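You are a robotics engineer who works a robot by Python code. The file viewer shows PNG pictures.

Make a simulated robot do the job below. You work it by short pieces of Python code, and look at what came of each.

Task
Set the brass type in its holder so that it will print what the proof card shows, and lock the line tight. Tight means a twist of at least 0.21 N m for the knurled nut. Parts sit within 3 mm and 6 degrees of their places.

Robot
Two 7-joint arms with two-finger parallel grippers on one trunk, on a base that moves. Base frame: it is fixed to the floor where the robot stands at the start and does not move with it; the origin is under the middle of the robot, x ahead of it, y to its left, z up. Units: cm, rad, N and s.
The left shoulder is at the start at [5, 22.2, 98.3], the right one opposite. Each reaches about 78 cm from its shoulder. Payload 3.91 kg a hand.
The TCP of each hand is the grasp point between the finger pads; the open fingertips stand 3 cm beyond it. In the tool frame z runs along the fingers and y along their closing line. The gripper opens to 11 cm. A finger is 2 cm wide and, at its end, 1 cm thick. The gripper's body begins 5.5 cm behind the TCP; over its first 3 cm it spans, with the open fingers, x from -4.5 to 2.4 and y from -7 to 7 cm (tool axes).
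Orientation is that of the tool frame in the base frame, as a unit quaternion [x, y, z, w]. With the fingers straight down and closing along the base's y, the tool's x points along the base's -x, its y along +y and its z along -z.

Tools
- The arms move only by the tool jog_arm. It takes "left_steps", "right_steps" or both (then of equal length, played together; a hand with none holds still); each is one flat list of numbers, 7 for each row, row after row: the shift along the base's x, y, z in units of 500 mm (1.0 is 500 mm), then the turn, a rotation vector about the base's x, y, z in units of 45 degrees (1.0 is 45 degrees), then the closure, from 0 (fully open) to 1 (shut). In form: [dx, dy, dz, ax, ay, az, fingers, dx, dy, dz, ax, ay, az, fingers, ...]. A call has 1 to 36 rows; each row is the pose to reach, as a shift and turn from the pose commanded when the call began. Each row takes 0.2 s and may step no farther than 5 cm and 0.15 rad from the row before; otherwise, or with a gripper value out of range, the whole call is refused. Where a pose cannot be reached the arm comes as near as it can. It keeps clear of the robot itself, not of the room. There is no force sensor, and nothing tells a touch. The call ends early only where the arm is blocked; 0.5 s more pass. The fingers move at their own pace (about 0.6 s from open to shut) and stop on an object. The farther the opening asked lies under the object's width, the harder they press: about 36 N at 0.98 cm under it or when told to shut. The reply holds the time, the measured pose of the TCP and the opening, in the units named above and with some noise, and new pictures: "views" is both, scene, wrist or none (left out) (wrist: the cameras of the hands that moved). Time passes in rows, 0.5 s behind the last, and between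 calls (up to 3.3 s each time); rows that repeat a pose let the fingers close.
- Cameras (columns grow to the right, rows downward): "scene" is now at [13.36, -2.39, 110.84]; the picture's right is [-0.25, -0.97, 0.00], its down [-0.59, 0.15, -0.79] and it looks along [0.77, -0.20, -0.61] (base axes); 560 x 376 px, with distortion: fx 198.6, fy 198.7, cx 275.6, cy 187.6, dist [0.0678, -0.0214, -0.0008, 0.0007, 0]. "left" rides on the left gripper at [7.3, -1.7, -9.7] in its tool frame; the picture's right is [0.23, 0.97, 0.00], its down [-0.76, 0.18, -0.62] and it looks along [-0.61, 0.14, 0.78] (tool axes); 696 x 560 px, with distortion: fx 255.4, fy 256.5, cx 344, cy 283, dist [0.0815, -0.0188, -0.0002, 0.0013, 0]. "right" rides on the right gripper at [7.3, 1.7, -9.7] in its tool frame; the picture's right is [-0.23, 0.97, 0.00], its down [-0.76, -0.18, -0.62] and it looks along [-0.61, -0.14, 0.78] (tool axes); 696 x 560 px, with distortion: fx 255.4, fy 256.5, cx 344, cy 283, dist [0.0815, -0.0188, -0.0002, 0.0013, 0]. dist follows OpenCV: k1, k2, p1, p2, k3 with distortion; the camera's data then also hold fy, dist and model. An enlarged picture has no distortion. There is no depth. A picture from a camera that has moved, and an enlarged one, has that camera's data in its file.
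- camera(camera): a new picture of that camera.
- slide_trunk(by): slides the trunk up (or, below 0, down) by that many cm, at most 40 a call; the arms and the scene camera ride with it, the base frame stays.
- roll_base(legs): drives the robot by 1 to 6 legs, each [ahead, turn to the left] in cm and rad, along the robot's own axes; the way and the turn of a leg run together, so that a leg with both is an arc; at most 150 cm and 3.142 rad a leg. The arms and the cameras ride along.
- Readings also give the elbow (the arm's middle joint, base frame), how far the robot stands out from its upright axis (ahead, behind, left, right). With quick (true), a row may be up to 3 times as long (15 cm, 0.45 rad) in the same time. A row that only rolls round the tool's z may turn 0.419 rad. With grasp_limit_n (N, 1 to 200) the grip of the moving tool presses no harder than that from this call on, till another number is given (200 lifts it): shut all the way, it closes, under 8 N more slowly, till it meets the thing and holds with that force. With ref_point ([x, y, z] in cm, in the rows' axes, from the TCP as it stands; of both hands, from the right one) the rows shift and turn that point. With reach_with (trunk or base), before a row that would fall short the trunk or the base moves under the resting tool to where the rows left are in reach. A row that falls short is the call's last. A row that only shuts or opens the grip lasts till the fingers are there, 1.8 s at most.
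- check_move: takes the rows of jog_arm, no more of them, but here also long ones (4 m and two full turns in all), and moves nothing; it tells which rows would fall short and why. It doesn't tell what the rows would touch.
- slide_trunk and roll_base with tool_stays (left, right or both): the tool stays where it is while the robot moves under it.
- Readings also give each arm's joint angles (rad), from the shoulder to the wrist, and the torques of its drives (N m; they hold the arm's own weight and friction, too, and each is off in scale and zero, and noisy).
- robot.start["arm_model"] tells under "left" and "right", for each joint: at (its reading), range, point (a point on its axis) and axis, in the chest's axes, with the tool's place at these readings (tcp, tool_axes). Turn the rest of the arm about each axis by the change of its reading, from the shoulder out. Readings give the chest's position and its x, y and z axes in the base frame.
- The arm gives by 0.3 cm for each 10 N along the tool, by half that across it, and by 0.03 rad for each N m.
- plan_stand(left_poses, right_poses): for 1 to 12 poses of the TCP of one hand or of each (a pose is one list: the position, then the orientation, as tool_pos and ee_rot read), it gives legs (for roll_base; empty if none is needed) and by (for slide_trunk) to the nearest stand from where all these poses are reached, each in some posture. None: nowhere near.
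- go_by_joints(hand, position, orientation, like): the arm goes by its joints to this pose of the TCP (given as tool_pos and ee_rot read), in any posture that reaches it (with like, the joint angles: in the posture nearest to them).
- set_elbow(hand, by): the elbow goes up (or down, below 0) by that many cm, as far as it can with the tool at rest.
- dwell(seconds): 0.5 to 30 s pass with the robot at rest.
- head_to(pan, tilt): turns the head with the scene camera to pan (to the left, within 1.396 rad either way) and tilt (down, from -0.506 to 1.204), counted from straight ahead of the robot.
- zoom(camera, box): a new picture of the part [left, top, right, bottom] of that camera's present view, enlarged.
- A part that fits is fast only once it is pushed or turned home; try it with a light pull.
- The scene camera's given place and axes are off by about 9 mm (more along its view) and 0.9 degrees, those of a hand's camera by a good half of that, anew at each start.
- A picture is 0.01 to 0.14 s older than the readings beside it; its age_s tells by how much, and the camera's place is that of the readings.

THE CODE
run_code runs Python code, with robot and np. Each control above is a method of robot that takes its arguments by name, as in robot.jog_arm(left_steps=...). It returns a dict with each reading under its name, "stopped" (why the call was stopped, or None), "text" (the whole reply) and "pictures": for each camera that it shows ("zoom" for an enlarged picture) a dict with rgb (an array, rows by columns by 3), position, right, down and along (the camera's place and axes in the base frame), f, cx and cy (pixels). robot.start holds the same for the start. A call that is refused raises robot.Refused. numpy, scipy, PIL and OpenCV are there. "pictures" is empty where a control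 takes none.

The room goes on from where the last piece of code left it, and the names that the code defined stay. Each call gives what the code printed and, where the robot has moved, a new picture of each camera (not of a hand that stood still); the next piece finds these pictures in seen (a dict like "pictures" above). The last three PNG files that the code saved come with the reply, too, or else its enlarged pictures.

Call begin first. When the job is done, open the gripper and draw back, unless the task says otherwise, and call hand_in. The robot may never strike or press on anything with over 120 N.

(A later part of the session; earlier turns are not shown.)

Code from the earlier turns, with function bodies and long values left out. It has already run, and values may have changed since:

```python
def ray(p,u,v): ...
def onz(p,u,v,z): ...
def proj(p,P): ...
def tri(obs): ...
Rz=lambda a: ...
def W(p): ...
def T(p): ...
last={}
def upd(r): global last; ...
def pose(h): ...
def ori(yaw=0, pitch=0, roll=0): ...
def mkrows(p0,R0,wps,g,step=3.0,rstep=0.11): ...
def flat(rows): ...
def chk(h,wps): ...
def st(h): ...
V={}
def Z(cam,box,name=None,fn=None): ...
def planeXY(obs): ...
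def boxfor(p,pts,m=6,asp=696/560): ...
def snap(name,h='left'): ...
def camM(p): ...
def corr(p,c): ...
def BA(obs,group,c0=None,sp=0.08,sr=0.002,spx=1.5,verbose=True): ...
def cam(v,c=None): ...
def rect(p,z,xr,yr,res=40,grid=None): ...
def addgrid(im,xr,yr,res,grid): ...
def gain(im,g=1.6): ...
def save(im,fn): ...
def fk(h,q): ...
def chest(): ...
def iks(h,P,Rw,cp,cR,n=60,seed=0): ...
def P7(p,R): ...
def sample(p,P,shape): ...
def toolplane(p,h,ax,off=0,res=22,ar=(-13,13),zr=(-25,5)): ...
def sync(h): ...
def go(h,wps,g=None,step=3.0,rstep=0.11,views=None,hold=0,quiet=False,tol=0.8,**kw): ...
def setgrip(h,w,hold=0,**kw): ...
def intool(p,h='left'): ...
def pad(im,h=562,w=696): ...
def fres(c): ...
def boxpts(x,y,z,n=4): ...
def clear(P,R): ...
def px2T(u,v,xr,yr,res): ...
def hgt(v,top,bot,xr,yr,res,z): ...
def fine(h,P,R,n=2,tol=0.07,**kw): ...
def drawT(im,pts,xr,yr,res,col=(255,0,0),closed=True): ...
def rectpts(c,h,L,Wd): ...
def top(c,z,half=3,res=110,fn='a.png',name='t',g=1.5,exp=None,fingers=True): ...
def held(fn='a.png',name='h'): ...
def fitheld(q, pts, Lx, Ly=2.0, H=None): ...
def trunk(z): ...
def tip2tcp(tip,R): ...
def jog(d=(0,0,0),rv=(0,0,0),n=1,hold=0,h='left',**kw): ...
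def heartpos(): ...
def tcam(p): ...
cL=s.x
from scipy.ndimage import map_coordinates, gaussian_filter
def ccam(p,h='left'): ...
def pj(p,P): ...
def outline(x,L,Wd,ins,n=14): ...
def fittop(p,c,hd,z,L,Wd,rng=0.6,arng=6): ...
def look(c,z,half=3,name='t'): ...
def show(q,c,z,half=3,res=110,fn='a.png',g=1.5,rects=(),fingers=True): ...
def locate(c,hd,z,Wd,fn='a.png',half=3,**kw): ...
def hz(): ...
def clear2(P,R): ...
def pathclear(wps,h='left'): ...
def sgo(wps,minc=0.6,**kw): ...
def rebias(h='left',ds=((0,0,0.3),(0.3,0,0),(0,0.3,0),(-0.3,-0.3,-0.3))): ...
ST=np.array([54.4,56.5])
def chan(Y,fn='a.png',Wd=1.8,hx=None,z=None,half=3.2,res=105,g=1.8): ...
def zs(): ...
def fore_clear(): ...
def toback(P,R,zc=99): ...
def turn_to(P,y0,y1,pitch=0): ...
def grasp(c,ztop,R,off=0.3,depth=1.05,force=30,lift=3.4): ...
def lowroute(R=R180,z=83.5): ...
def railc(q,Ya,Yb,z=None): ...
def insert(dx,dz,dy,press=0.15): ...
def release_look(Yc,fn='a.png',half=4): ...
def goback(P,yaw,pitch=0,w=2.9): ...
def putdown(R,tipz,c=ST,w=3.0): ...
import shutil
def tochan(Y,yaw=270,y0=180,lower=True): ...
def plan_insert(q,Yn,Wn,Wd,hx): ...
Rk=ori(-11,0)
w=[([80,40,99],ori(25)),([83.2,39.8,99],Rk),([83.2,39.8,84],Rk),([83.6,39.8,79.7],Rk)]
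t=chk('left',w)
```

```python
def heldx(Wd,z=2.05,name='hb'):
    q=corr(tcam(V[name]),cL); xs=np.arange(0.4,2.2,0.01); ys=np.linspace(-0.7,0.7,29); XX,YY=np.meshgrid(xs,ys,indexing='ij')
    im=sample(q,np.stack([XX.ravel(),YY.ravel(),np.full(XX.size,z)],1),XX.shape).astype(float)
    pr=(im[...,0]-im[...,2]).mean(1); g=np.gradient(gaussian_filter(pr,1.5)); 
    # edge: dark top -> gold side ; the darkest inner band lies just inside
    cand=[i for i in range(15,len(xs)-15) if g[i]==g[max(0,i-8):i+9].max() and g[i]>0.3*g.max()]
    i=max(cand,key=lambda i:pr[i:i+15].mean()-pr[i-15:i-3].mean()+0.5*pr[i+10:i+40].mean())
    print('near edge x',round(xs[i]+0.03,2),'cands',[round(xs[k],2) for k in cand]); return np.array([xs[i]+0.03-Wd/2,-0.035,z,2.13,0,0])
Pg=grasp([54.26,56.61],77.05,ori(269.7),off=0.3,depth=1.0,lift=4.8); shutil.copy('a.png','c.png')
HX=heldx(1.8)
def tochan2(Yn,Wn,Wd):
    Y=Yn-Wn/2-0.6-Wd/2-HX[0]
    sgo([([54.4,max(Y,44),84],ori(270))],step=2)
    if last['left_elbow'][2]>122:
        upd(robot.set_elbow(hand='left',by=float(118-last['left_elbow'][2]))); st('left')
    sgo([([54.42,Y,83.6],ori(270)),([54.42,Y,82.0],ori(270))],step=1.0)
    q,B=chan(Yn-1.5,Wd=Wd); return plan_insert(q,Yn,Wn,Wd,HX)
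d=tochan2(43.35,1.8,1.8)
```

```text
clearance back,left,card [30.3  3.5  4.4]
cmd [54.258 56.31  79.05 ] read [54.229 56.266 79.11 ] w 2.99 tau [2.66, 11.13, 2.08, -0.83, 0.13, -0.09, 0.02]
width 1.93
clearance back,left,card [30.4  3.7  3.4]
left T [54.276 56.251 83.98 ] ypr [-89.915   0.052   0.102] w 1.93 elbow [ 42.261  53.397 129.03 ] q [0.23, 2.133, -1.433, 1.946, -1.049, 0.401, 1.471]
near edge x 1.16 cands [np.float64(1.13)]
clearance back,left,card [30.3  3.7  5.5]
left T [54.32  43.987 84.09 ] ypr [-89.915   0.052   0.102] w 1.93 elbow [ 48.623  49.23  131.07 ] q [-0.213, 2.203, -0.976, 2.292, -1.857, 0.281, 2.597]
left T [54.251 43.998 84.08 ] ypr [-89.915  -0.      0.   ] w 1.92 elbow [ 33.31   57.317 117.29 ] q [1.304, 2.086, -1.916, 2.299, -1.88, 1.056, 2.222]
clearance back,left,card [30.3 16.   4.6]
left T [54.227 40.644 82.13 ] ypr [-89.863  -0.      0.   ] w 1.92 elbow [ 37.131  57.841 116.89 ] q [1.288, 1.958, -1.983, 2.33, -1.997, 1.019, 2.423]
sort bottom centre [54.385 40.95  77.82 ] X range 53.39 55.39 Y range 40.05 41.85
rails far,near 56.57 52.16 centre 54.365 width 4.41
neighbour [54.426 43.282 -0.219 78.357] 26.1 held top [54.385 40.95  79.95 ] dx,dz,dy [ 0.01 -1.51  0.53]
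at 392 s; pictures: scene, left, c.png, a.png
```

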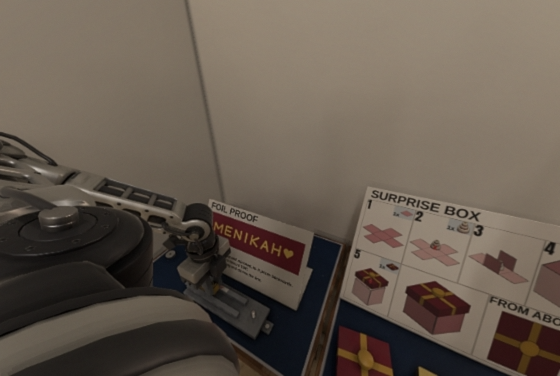

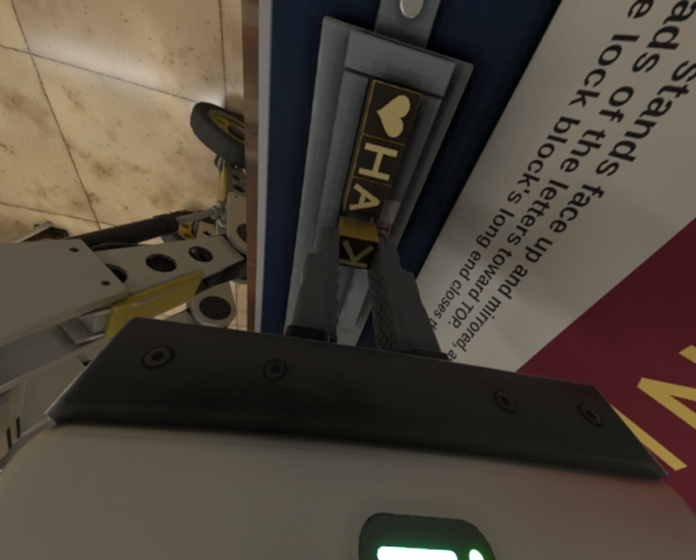

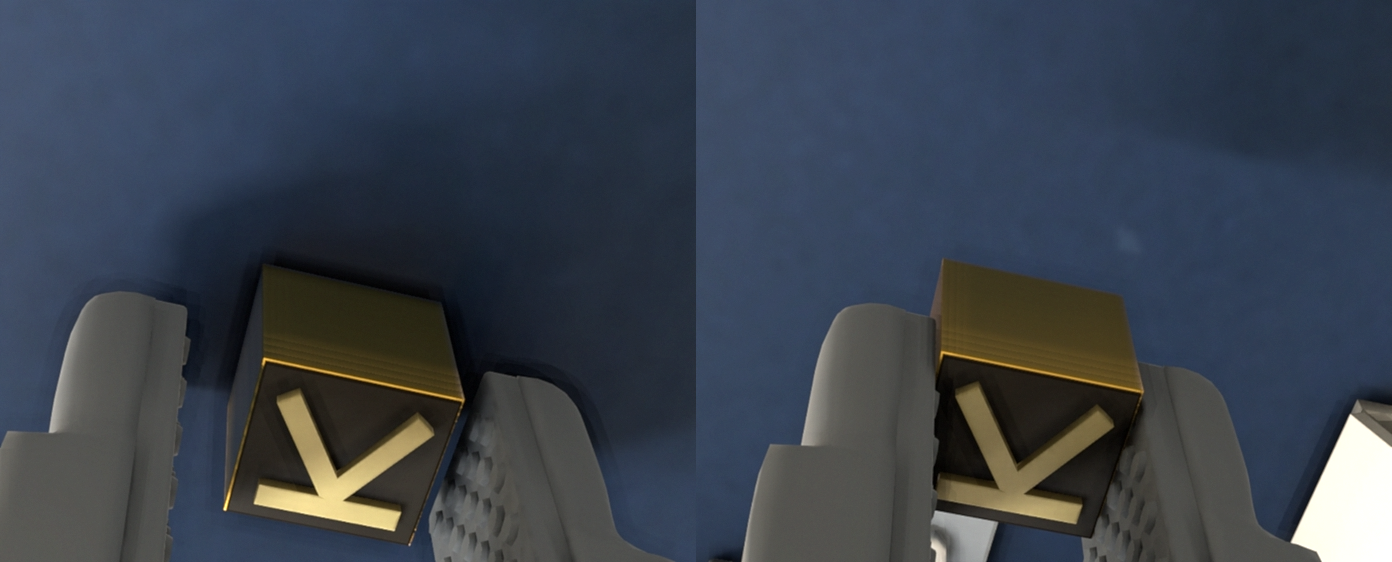

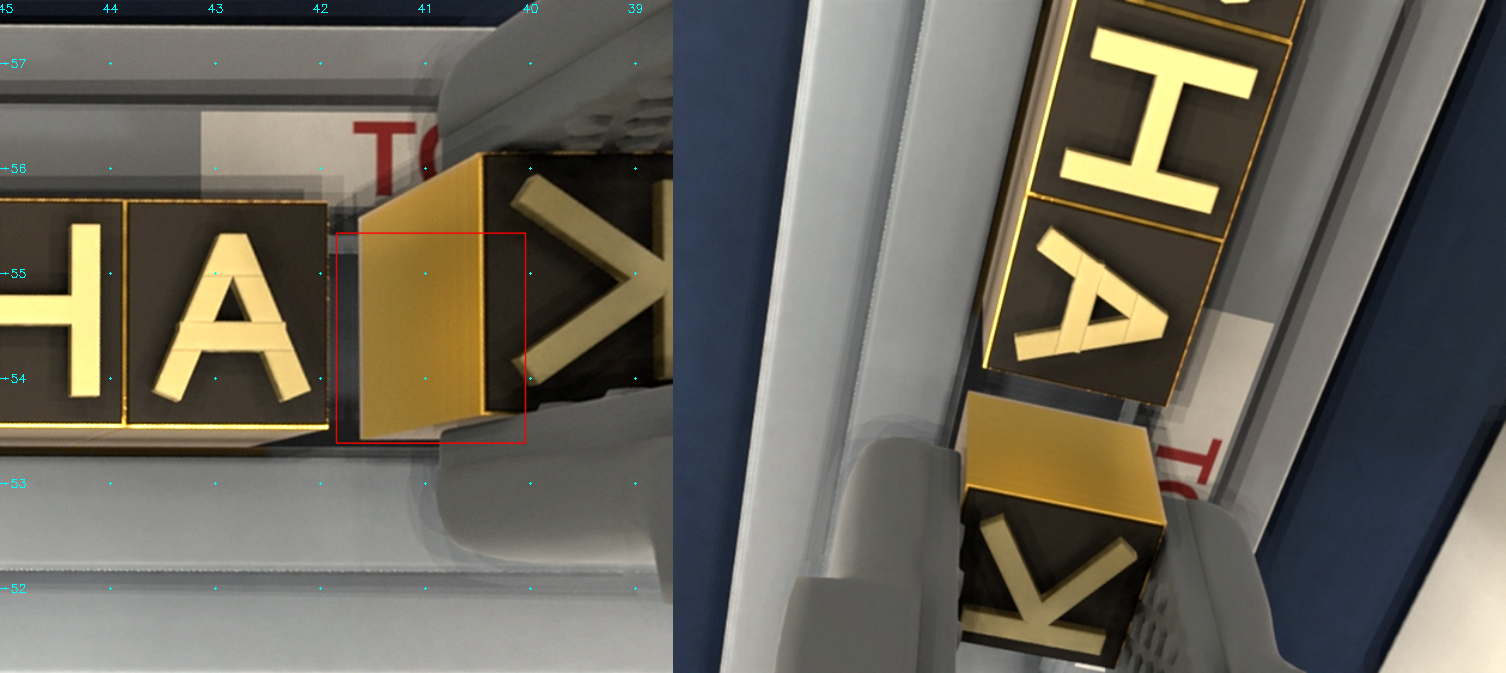

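```python
insert(d[0],-1.6,d[2])
q=release_look(43.5)
```

```text
cmd [54.431 40.69  81.2  ] read [54.432 40.769 81.17 ] w 1.92 tau [1.36, 1.83, 4.42, 2.1, -0.02, -0.11, 0.07]
cmd [54.431 40.69  80.4  ] read [54.315 40.659 80.38 ] w 1.92 tau [2.02, 1.64, 5.07, 1.43, -0.4, -0.42, 0.11]
cmd [54.431 41.022 80.4  ] read [54.305 40.961 80.24 ] w 1.92 tau [1.87, 2.75, 5.11, 1.58, -0.25, -0.26, 0.05]
cmd [54.431 41.372 80.4  ] read [54.344 41.113 80.25 ] w 1.92 tau [1.68, 3.34, 5.3, 0.12, -0.77, 0.15, 0.09]
width 2.79
left T [54.366 38.41  83.32 ] ypr [-89.862  -0.408   0.209] w 2.79 elbow [ 38.18   57.367 116.33 ] q [1.304, 1.925, -1.941, 2.4, -2.0, 1.098, 2.513]
at 398 s; pictures: scene, left, b.png, a.png
```

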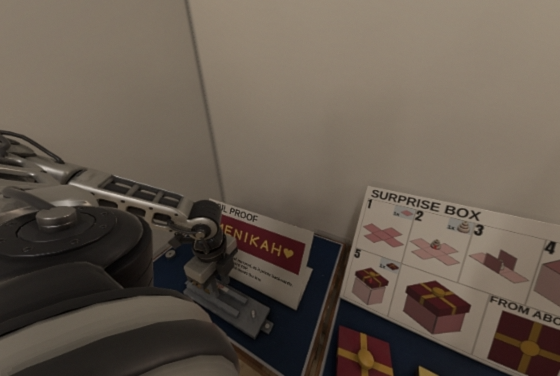

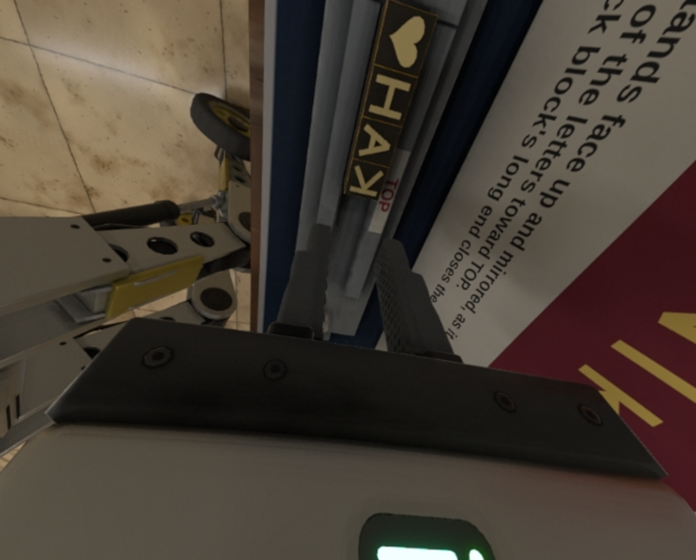

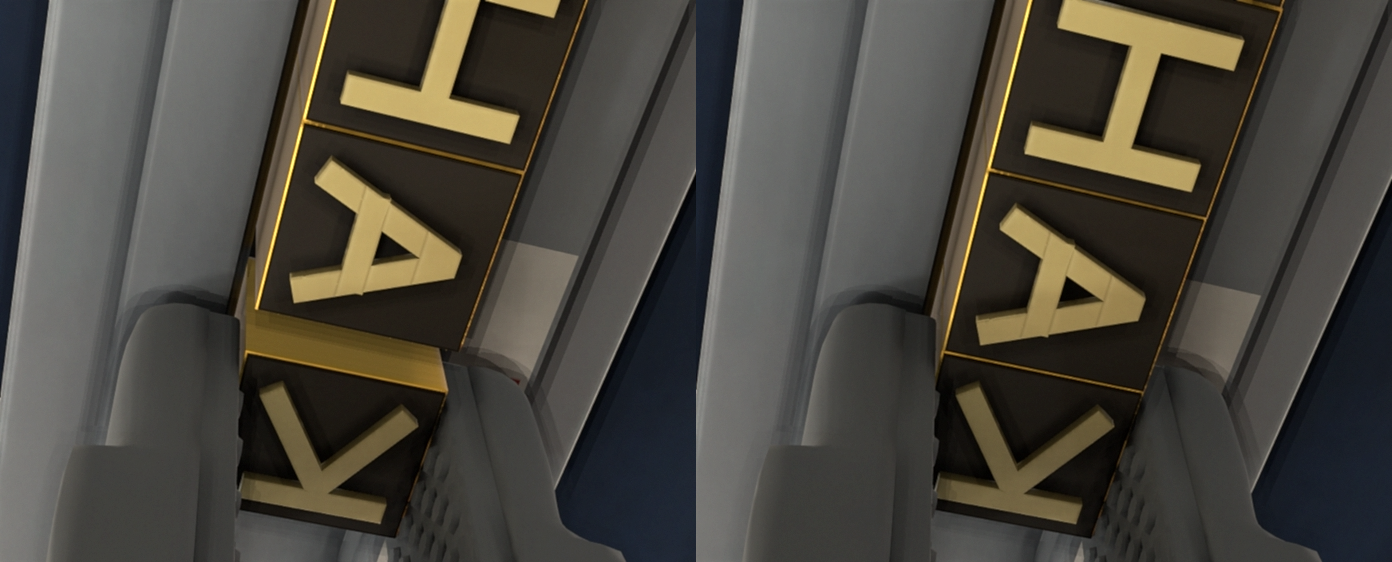

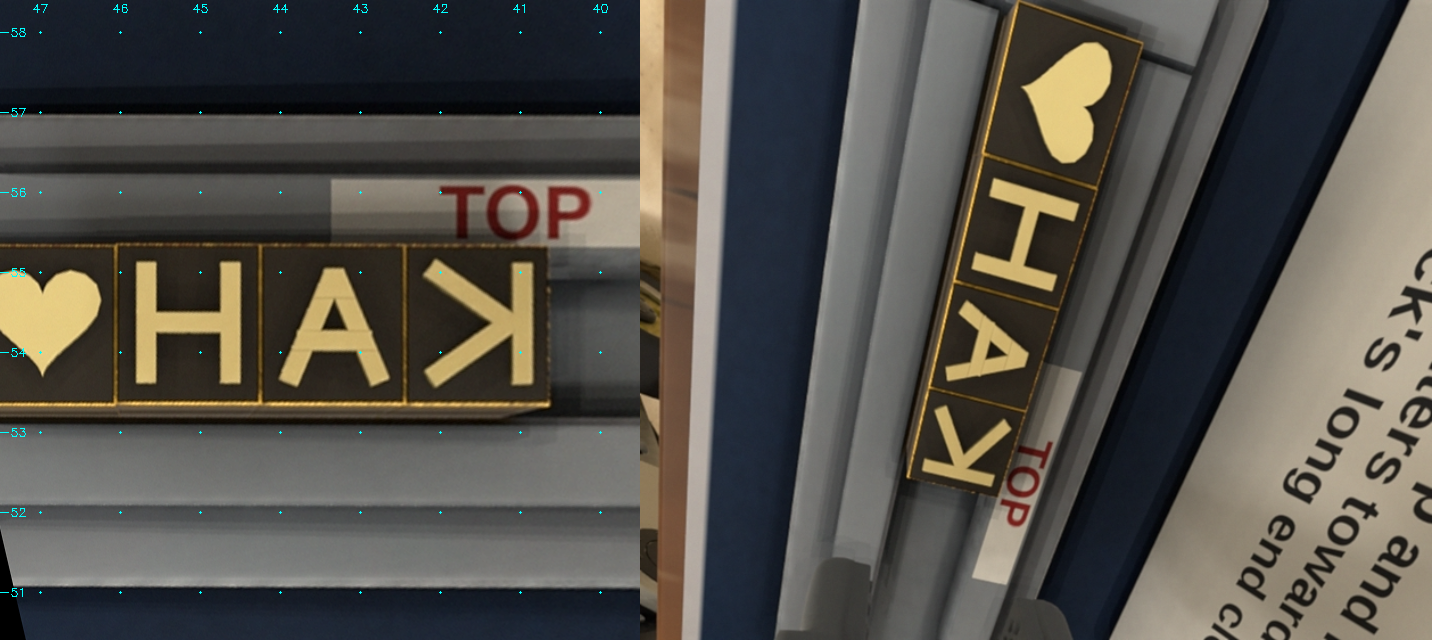

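```python
goback([79.3,51.6,84],77,w=2.2)
x,y=locate([79.35,51.9],77,78.0,1.2)
```

```text
clearance back,left,card [20.7 12.   4.3]
clearance back,left,card [ 6.3 10.9  2.9]
left T [78.07 51.53 98.94] ypr [76.947 -0.175  0.187] w 2.79 elbow [ 49.332  54.058 115.01 ] q [1.332, 1.517, -1.21, 1.297, -1.614, 1.686, -1.644]
width 2.2
clearance back,left,card [ 5.  12.9  2.5]
left T [79.618 51.406 84.14 ] ypr [76.947 -0.175  0.187] w 2.2 elbow [ 52.078  52.233 111.74 ] q [1.042, 1.389, -1.344, 1.129, -1.524, 1.269, -1.696]
(np.float64(12.6), np.float64(17.2))
free z [79.113 51.825 76.44  78.323] fixed z [79.097 51.987 76.44  78.   ] score 34.2 | cmd-cam minus read-cam [-0.195  0.14  -0.038]
at 410 s; pictures: scene, left, a.png
```

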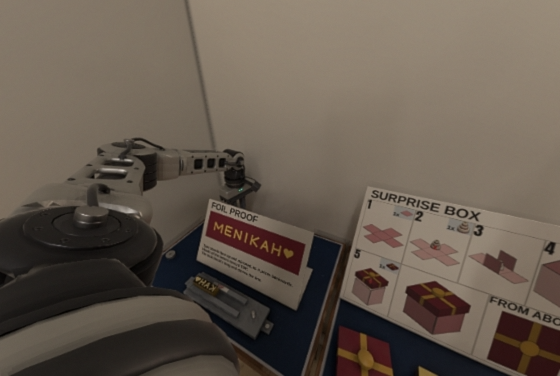

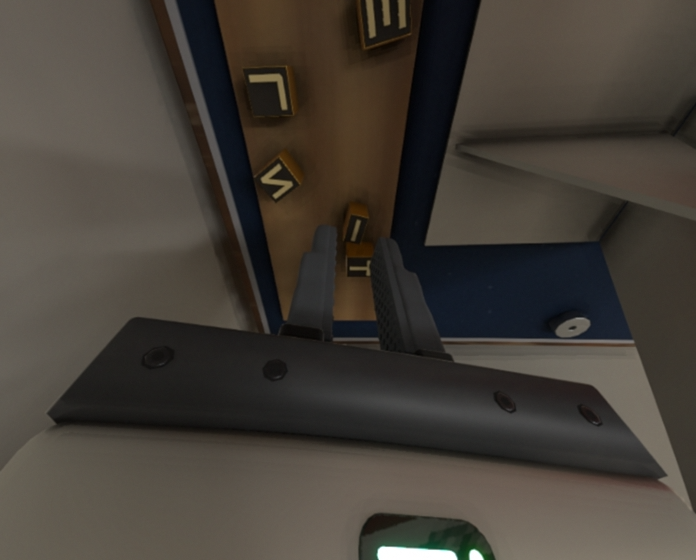

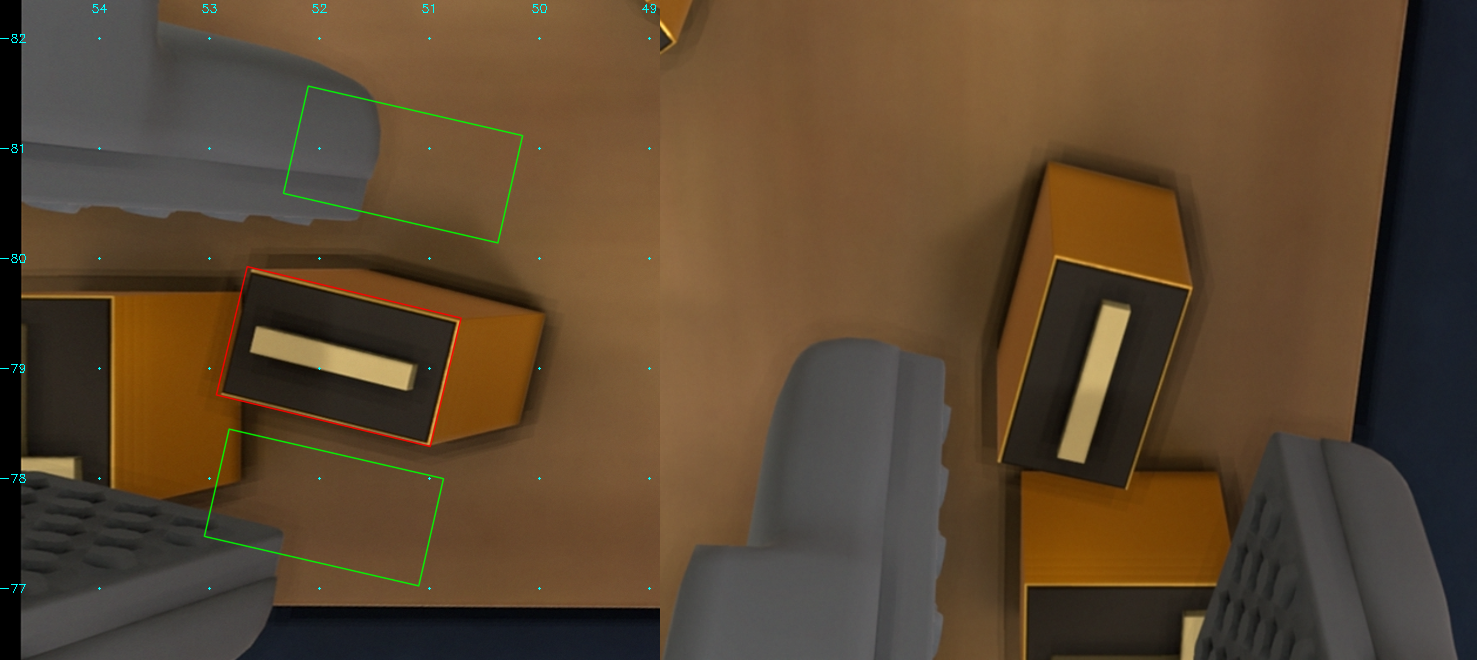

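```python
Pg=grasp([79.1,51.92],78.1,ori(76.5),off=-0.15,depth=1.4,lift=4.2)
sgo([([78.8,52,84],ori(135)),([78.2,53,83.8],ori(180))],step=2)
lowroute()
sgo([([54.4,56.5,83],ori(180))])
putdown(ori(180),76.7-0.88,w=2.9)
sgo([([ST[0],ST[1],83],ori(270))])
x,y=locate(ST,0,77.1,1.2,fn='c.png')
```

```text
clearance back,left,card [ 5.  12.7  2.3]
cmd [79.065 51.774 79.7  ] read [79.089 51.676 79.67 ] w 2.2 tau [7.86, 6.74, 5.16, -0.13, -0.02, -0.13, 0.09]
width 1.09
clearance back,left,card [ 5.2 12.7  2.3]
left T [79.15  51.795 83.87 ] ypr [76.477 -0.108  0.04 ] w 1.09 elbow [ 51.894  52.47  111.61 ] q [1.018, 1.401, -1.33, 1.141, -1.52, 1.258, -1.709]
clearance back,left,card [ 1.7 10.7  2. ]
left T [78.35  53.068 83.76 ] ypr [-179.765   -0.144    0.074] w 1.09 elbow [ 51.212  53.001 111.9  ] q [0.96, 1.429, -1.288, 1.143, -1.508, 1.243, 0.073]
clearance back,left,card [2.7 1.7 2.3]
clearance back,left,card [5.9 1.7 1.3]
left T [54.857 56.166 83.49 ] ypr [-179.909   -0.18     0.183] w 1.09 elbow [ 37.728  55.334 125.92 ] q [0.621, 2.107, -1.607, 1.934, -1.335, 0.606, 0.075]
(np.float64(18.4), np.float64(14.1))
clearance back,left,card [26.3  7.3  6. ]
left T [54.596 56.595 82.93 ] ypr [-179.909   -0.18     0.183] w 1.09 elbow [ 38.174  55.571 125.66 ] q [0.628, 2.093, -1.628, 1.911, -1.325, 0.595, 0.051]
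clearance back,left,card [26.5  7.3  4.7]
rebias [-0.027  0.078 -0.023] [-0.164 -0.144  0.127]
cmd [54.4  56.5  78.82] read [54.53  56.498 78.89 ] w 1.09 tau [0.85, 9.94, 3.68, -0.07, -0.01, -0.06, 0.08]
width 2.91
clearance back,left,card [26.5  2.8  5. ]
left T [54.363 56.302 83.15 ] ypr [-89.915   0.05   -0.154] w 2.91 elbow [ 40.164  54.532 127.06 ] q [0.407, 2.1, -1.517, 1.927, -1.206, 0.49, 1.573]
free z [54.295 56.639 -0.453 77.028] fixed z [54.285 56.671 -0.453 77.1  ] score 22.1 | cmd-cam minus read-cam [ 0.044  0.076 -0.102]
at 432 s; pictures: scene, left, a.png, b.png, c.png
```

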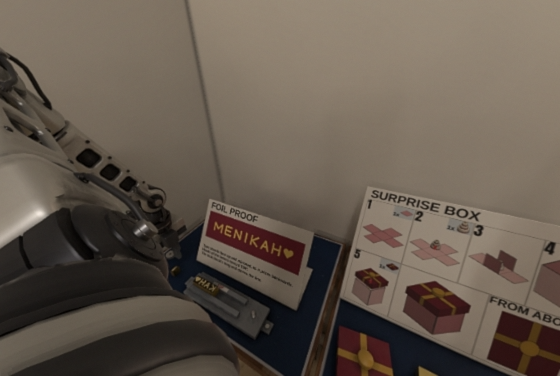

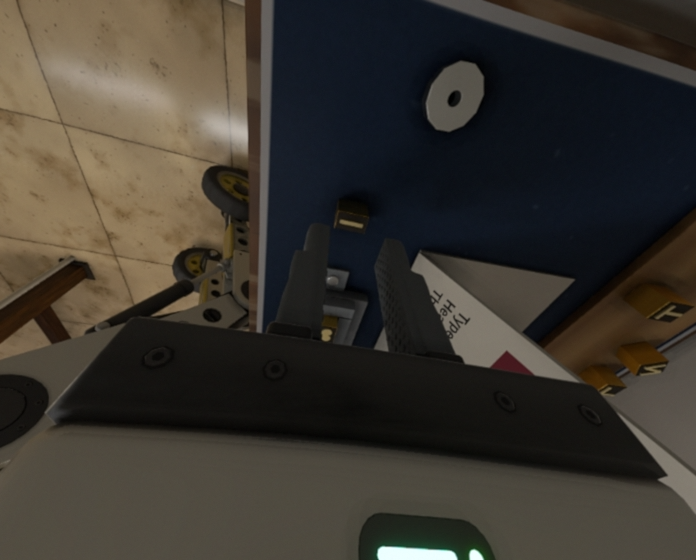

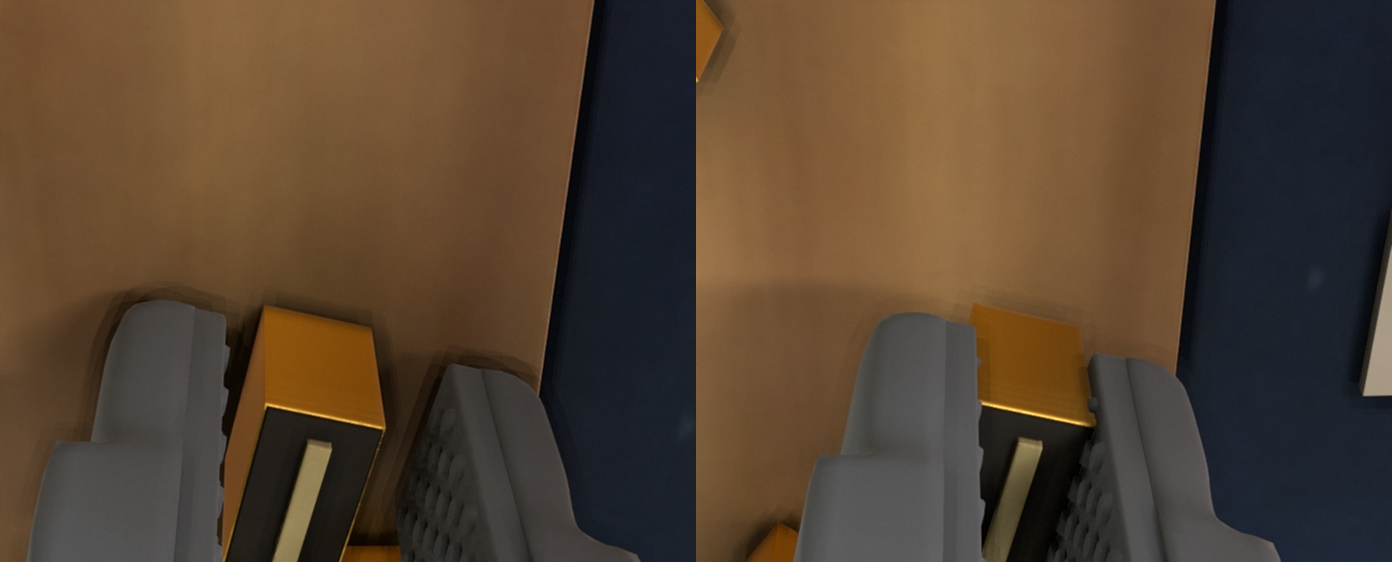

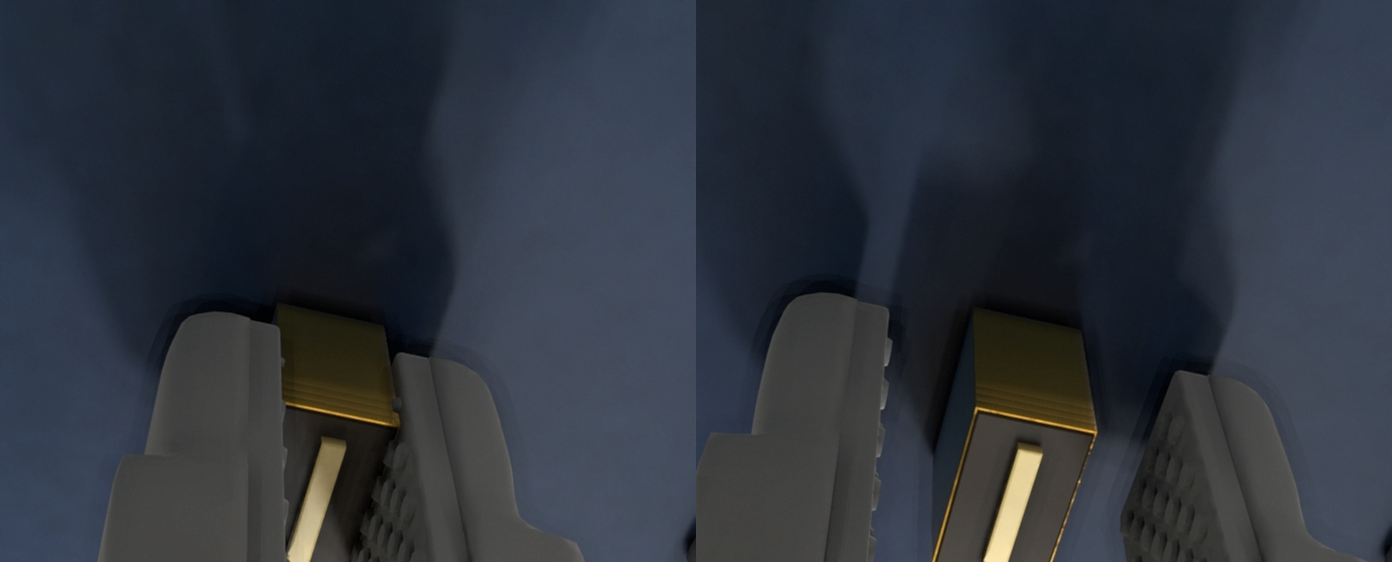

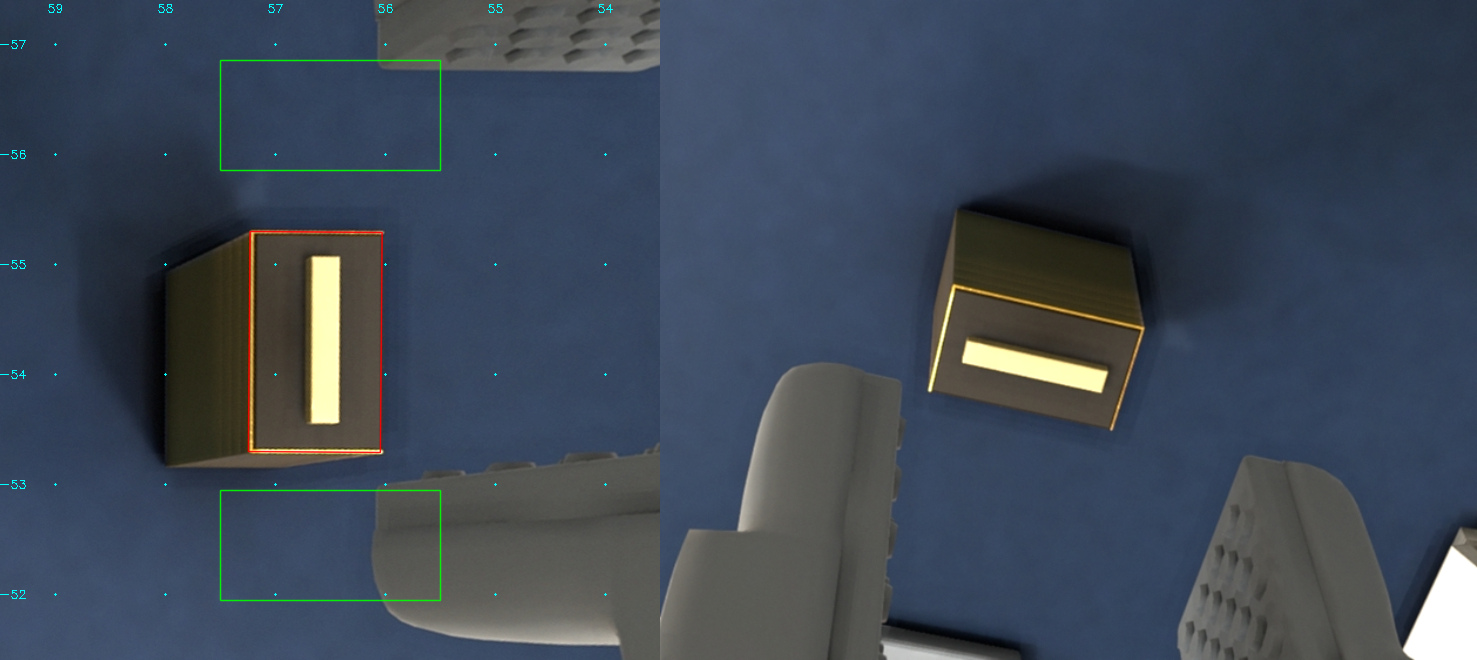

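```python
Pg=grasp([54.29,56.65],77.05,ori(269.6),off=0.55,depth=1.0,lift=4.8); shutil.copy('a.png','c.png')
HX=heldx(1.2)
d=tochan2(41.5,1.8,1.2)
```

```text
clearance back,left,card [30.3  3.5  4.3]
cmd [54.286 56.1   79.05 ] read [54.297 56.019 79.07 ] w 2.91 tau [1.97, 10.59, 2.84, -0.64, 0.06, -0.12, 0.04]
width 1.9
clearance back,left,card [30.4  3.9  3.4]
left T [54.34  56.112 83.8  ] ypr [-90.529   0.051  -0.154] w 1.9 elbow [ 40.101  54.227 127.97 ] q [0.389, 2.126, -1.497, 1.948, -1.189, 0.492, 1.555]
near edge x 1.0 cands [np.float64(0.97)]
clearance back,left,card [30.3  3.9  5.5]
left T [54.451 43.773 84.14 ] ypr [-89.915  -0.104  -0.204] w 1.9 elbow [ 43.487  53.41  128.4  ] q [0.195, 2.089, -1.182, 2.297, -1.787, 0.545, 2.419]
left T [54.436 43.811 84.15 ] ypr [-89.915  -0.002  -0.256] w 1.9 elbow [ 33.436  57.519 117.93 ] q [1.279, 2.082, -1.88, 2.304, -1.859, 1.065, 2.222]
clearance back,left,card [30.3 16.   4.6]
left T [54.535 38.977 81.92 ] ypr [-89.915  -0.104  -0.204] w 1.9 elbow [ 38.74   57.242 116.31 ] q [1.257, 1.906, -1.943, 2.361, -2.009, 1.042, 2.503]
sort bottom centre [54.385 39.4   77.82 ] X range 53.39 55.39 Y range 38.8 40.0
rails far,near 56.45 52.05 centre 54.25 width 4.4
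neighbour [54.3   41.578  0.194 78.452] 26.0 held top [54.385 39.4   79.95 ] dx,dz,dy [-0.11 -1.42  0.68]
at 442 s; pictures: scene, left, c.png, a.png
```

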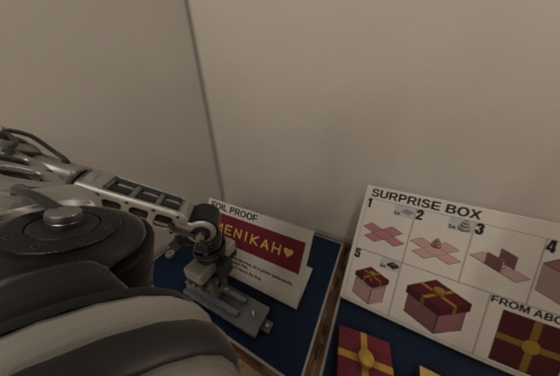

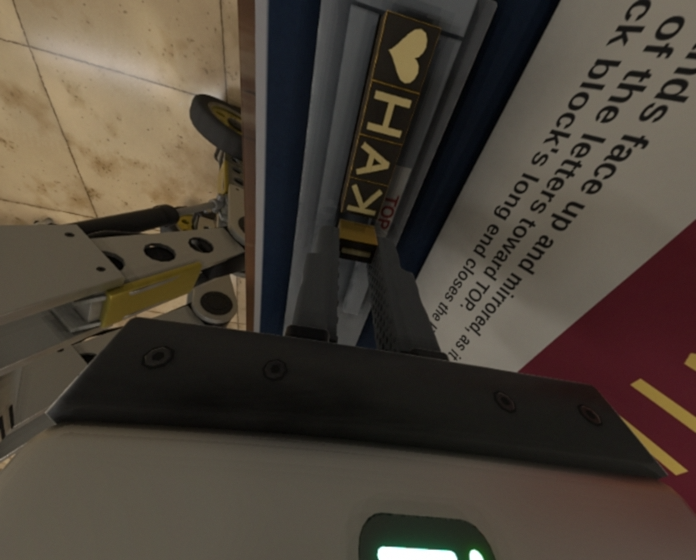

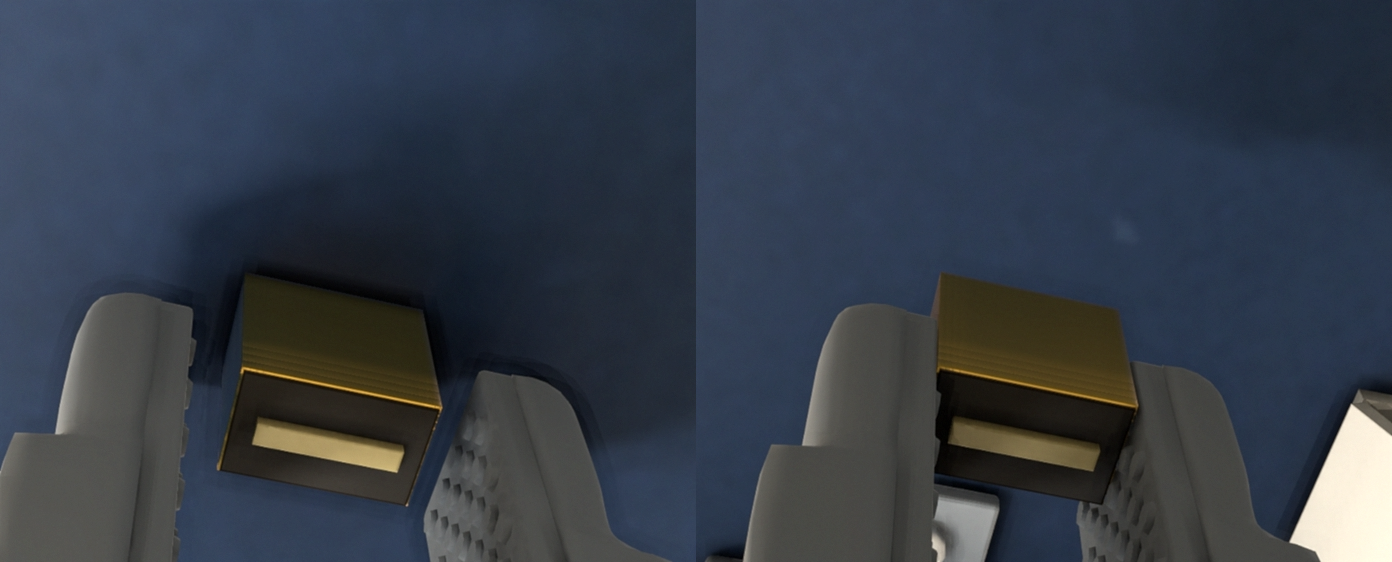

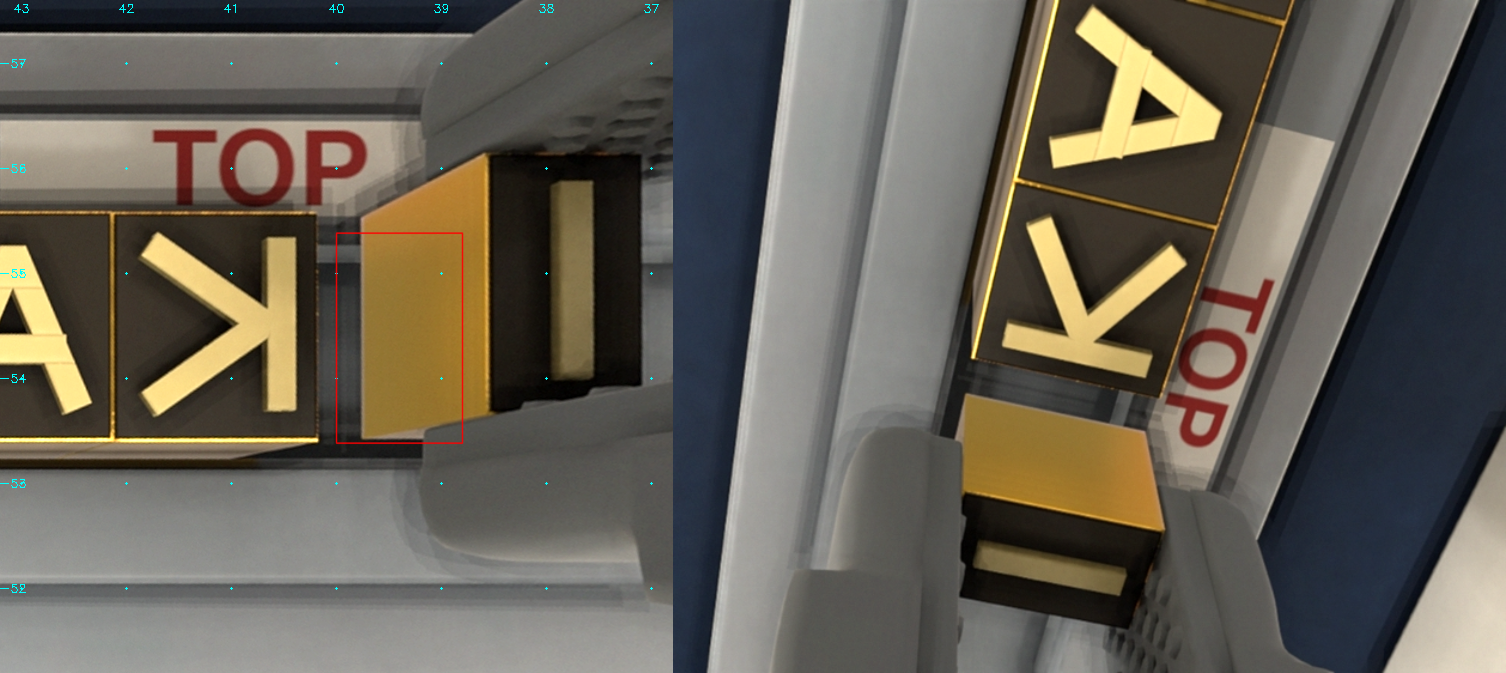

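```python
insert(d[0],-1.52,d[2]-0.03,press=0.12)
q=release_look(42)
```

```text
cmd [54.31 39.   81.24] read [54.261 38.878 81.34 ] w 1.9 tau [1.71, 2.16, 4.42, 2.21, 0.01, -0.08, 0.07]
cmd [54.31 39.   80.48] read [54.364 38.804 80.64 ] w 1.9 tau [2.05, 2.26, 4.46, 1.9, -0.2, -0.22, 0.11]
cmd [54.31  39.448 80.48 ] read [54.355 39.378 80.58 ] w 1.9 tau [2.18, 2.89, 4.66, 2.04, -0.05, -0.11, 0.05]
cmd [54.31  39.768 80.48 ] read [54.382 39.546 80.55 ] w 1.9 tau [1.14, 4.09, 4.58, 0.44, -0.39, 0.53, 0.0]
width 2.8
left T [54.292 38.307 83.66 ] ypr [-89.915  -0.      0.   ] w 2.8 elbow [ 37.886  57.228 116.25 ] q [1.293, 1.937, -1.911, 2.4, -1.969, 1.101, 2.489]
at 449 s; pictures: scene, left, b.png, a.png
```

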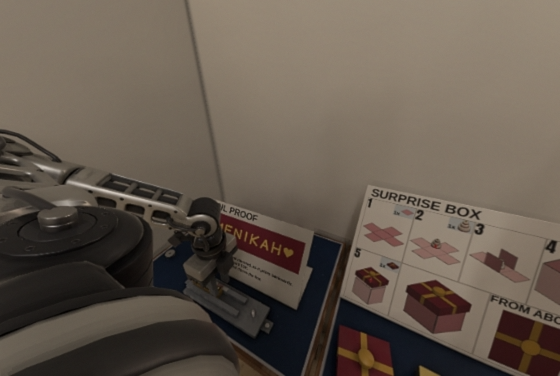

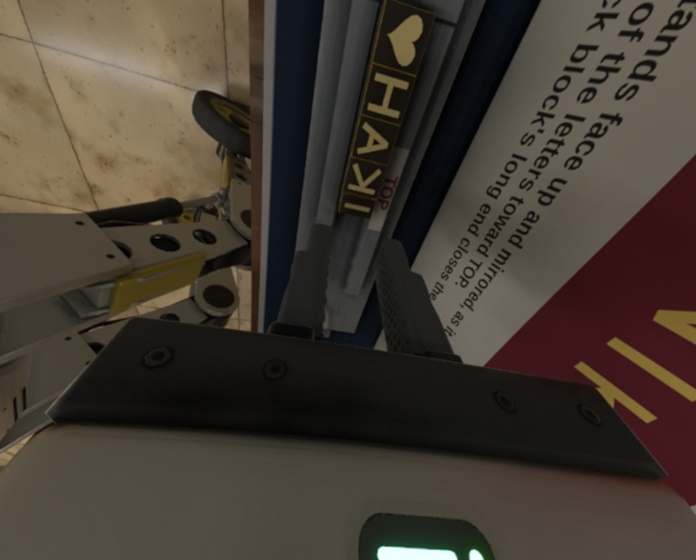

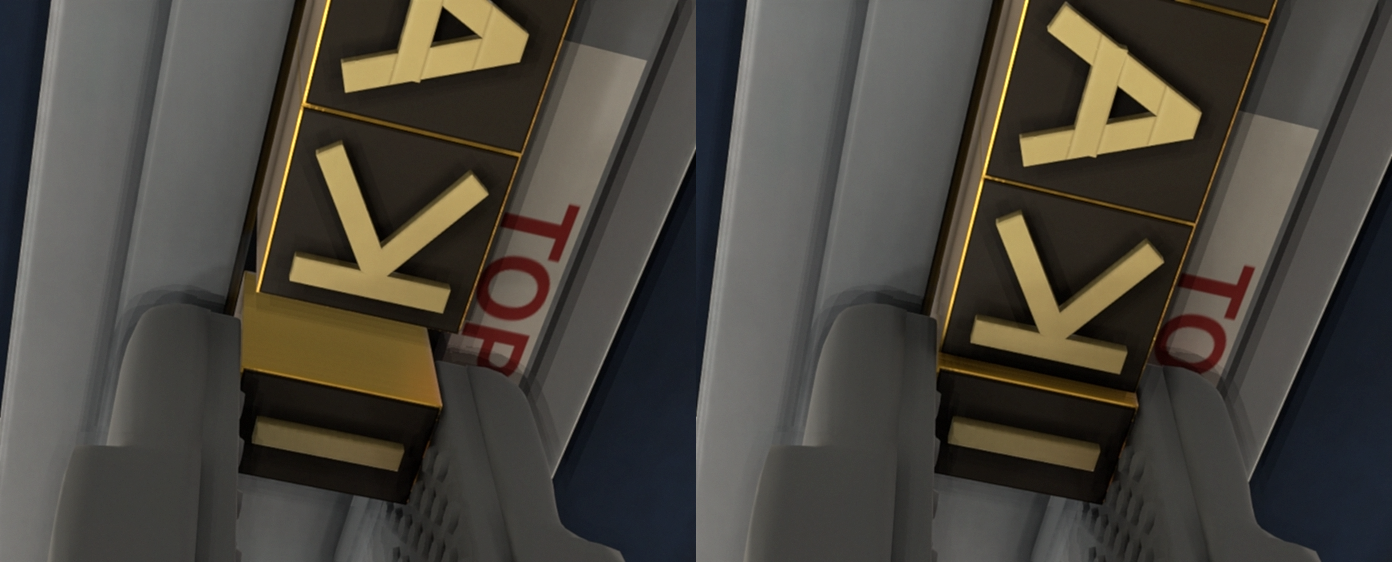

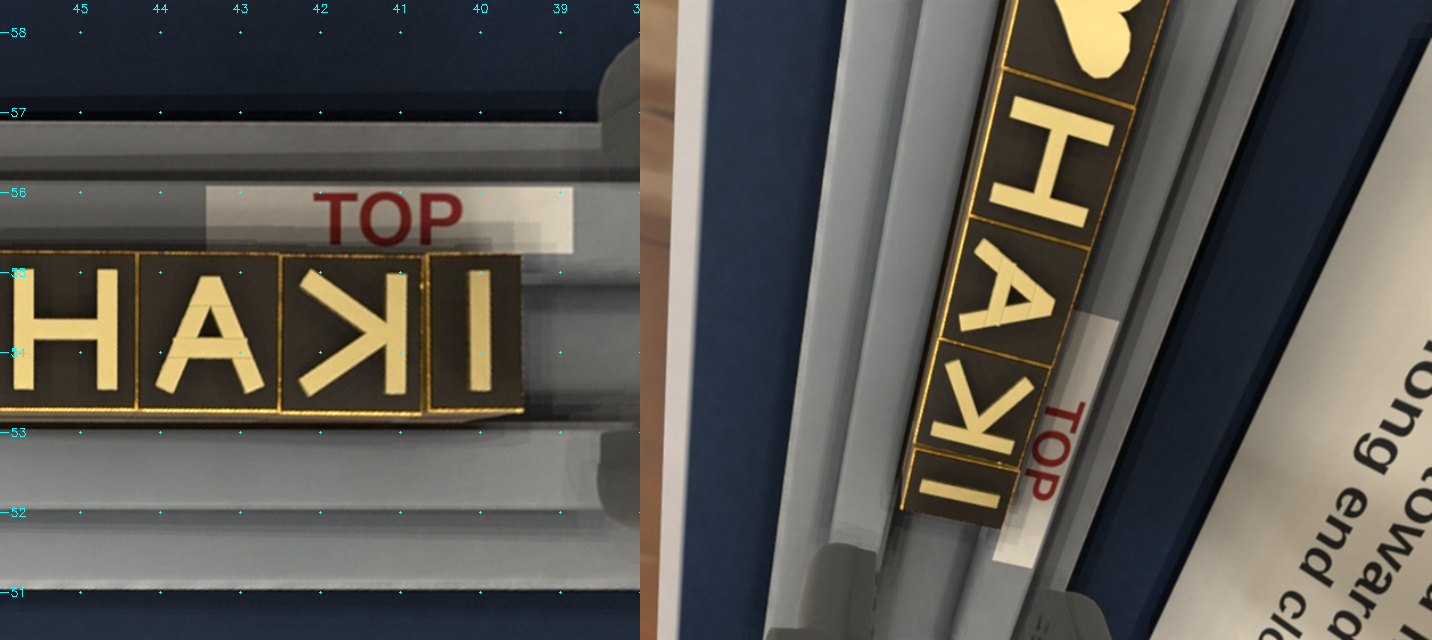

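```python
Rn=ori(33,10); Pn=tip2tcp([83.9,48.9,76.7],Rn); print(Pn,clear2(Pn,Rn))
goback(Pn+[0,0,4.3],33,10,w=2.6)
x,y=locate([83.9,48.9],33,78.05,1.8,half=4)
```

```text
[83.463 48.616 79.654] [ 2.6 15.3  3. ]
clearance back,left,card [20.7 12.   4.3]
clearance back,left,card [ 8.  11.1  2.8]
left T [78.029 48.472 98.91 ] ypr [32.777  9.989 -0.18 ] w 2.8 elbow [ 47.823  55.063 114.42 ] q [1.225, 1.583, -1.11, 1.559, -1.705, 1.58, -2.222]
width 2.6
clearance back,left,card [ 2.6 15.3  3.2]
left T [83.283 48.605 83.87 ] ypr [32.777  9.875 -0.183] w 2.6 elbow [ 52.879  51.369 109.72 ] q [0.983, 1.333, -1.213, 1.204, -1.749, 1.204, -2.297]
(np.float64(12.0), np.float64(18.0))
free z [83.889 48.651 34.862 78.251] fixed z [83.983 48.747 34.862 78.05 ] score 24.1 | cmd-cam minus read-cam [ 0.139 -0.136  0.058]
at 462 s; pictures: scene, left, a.png
```

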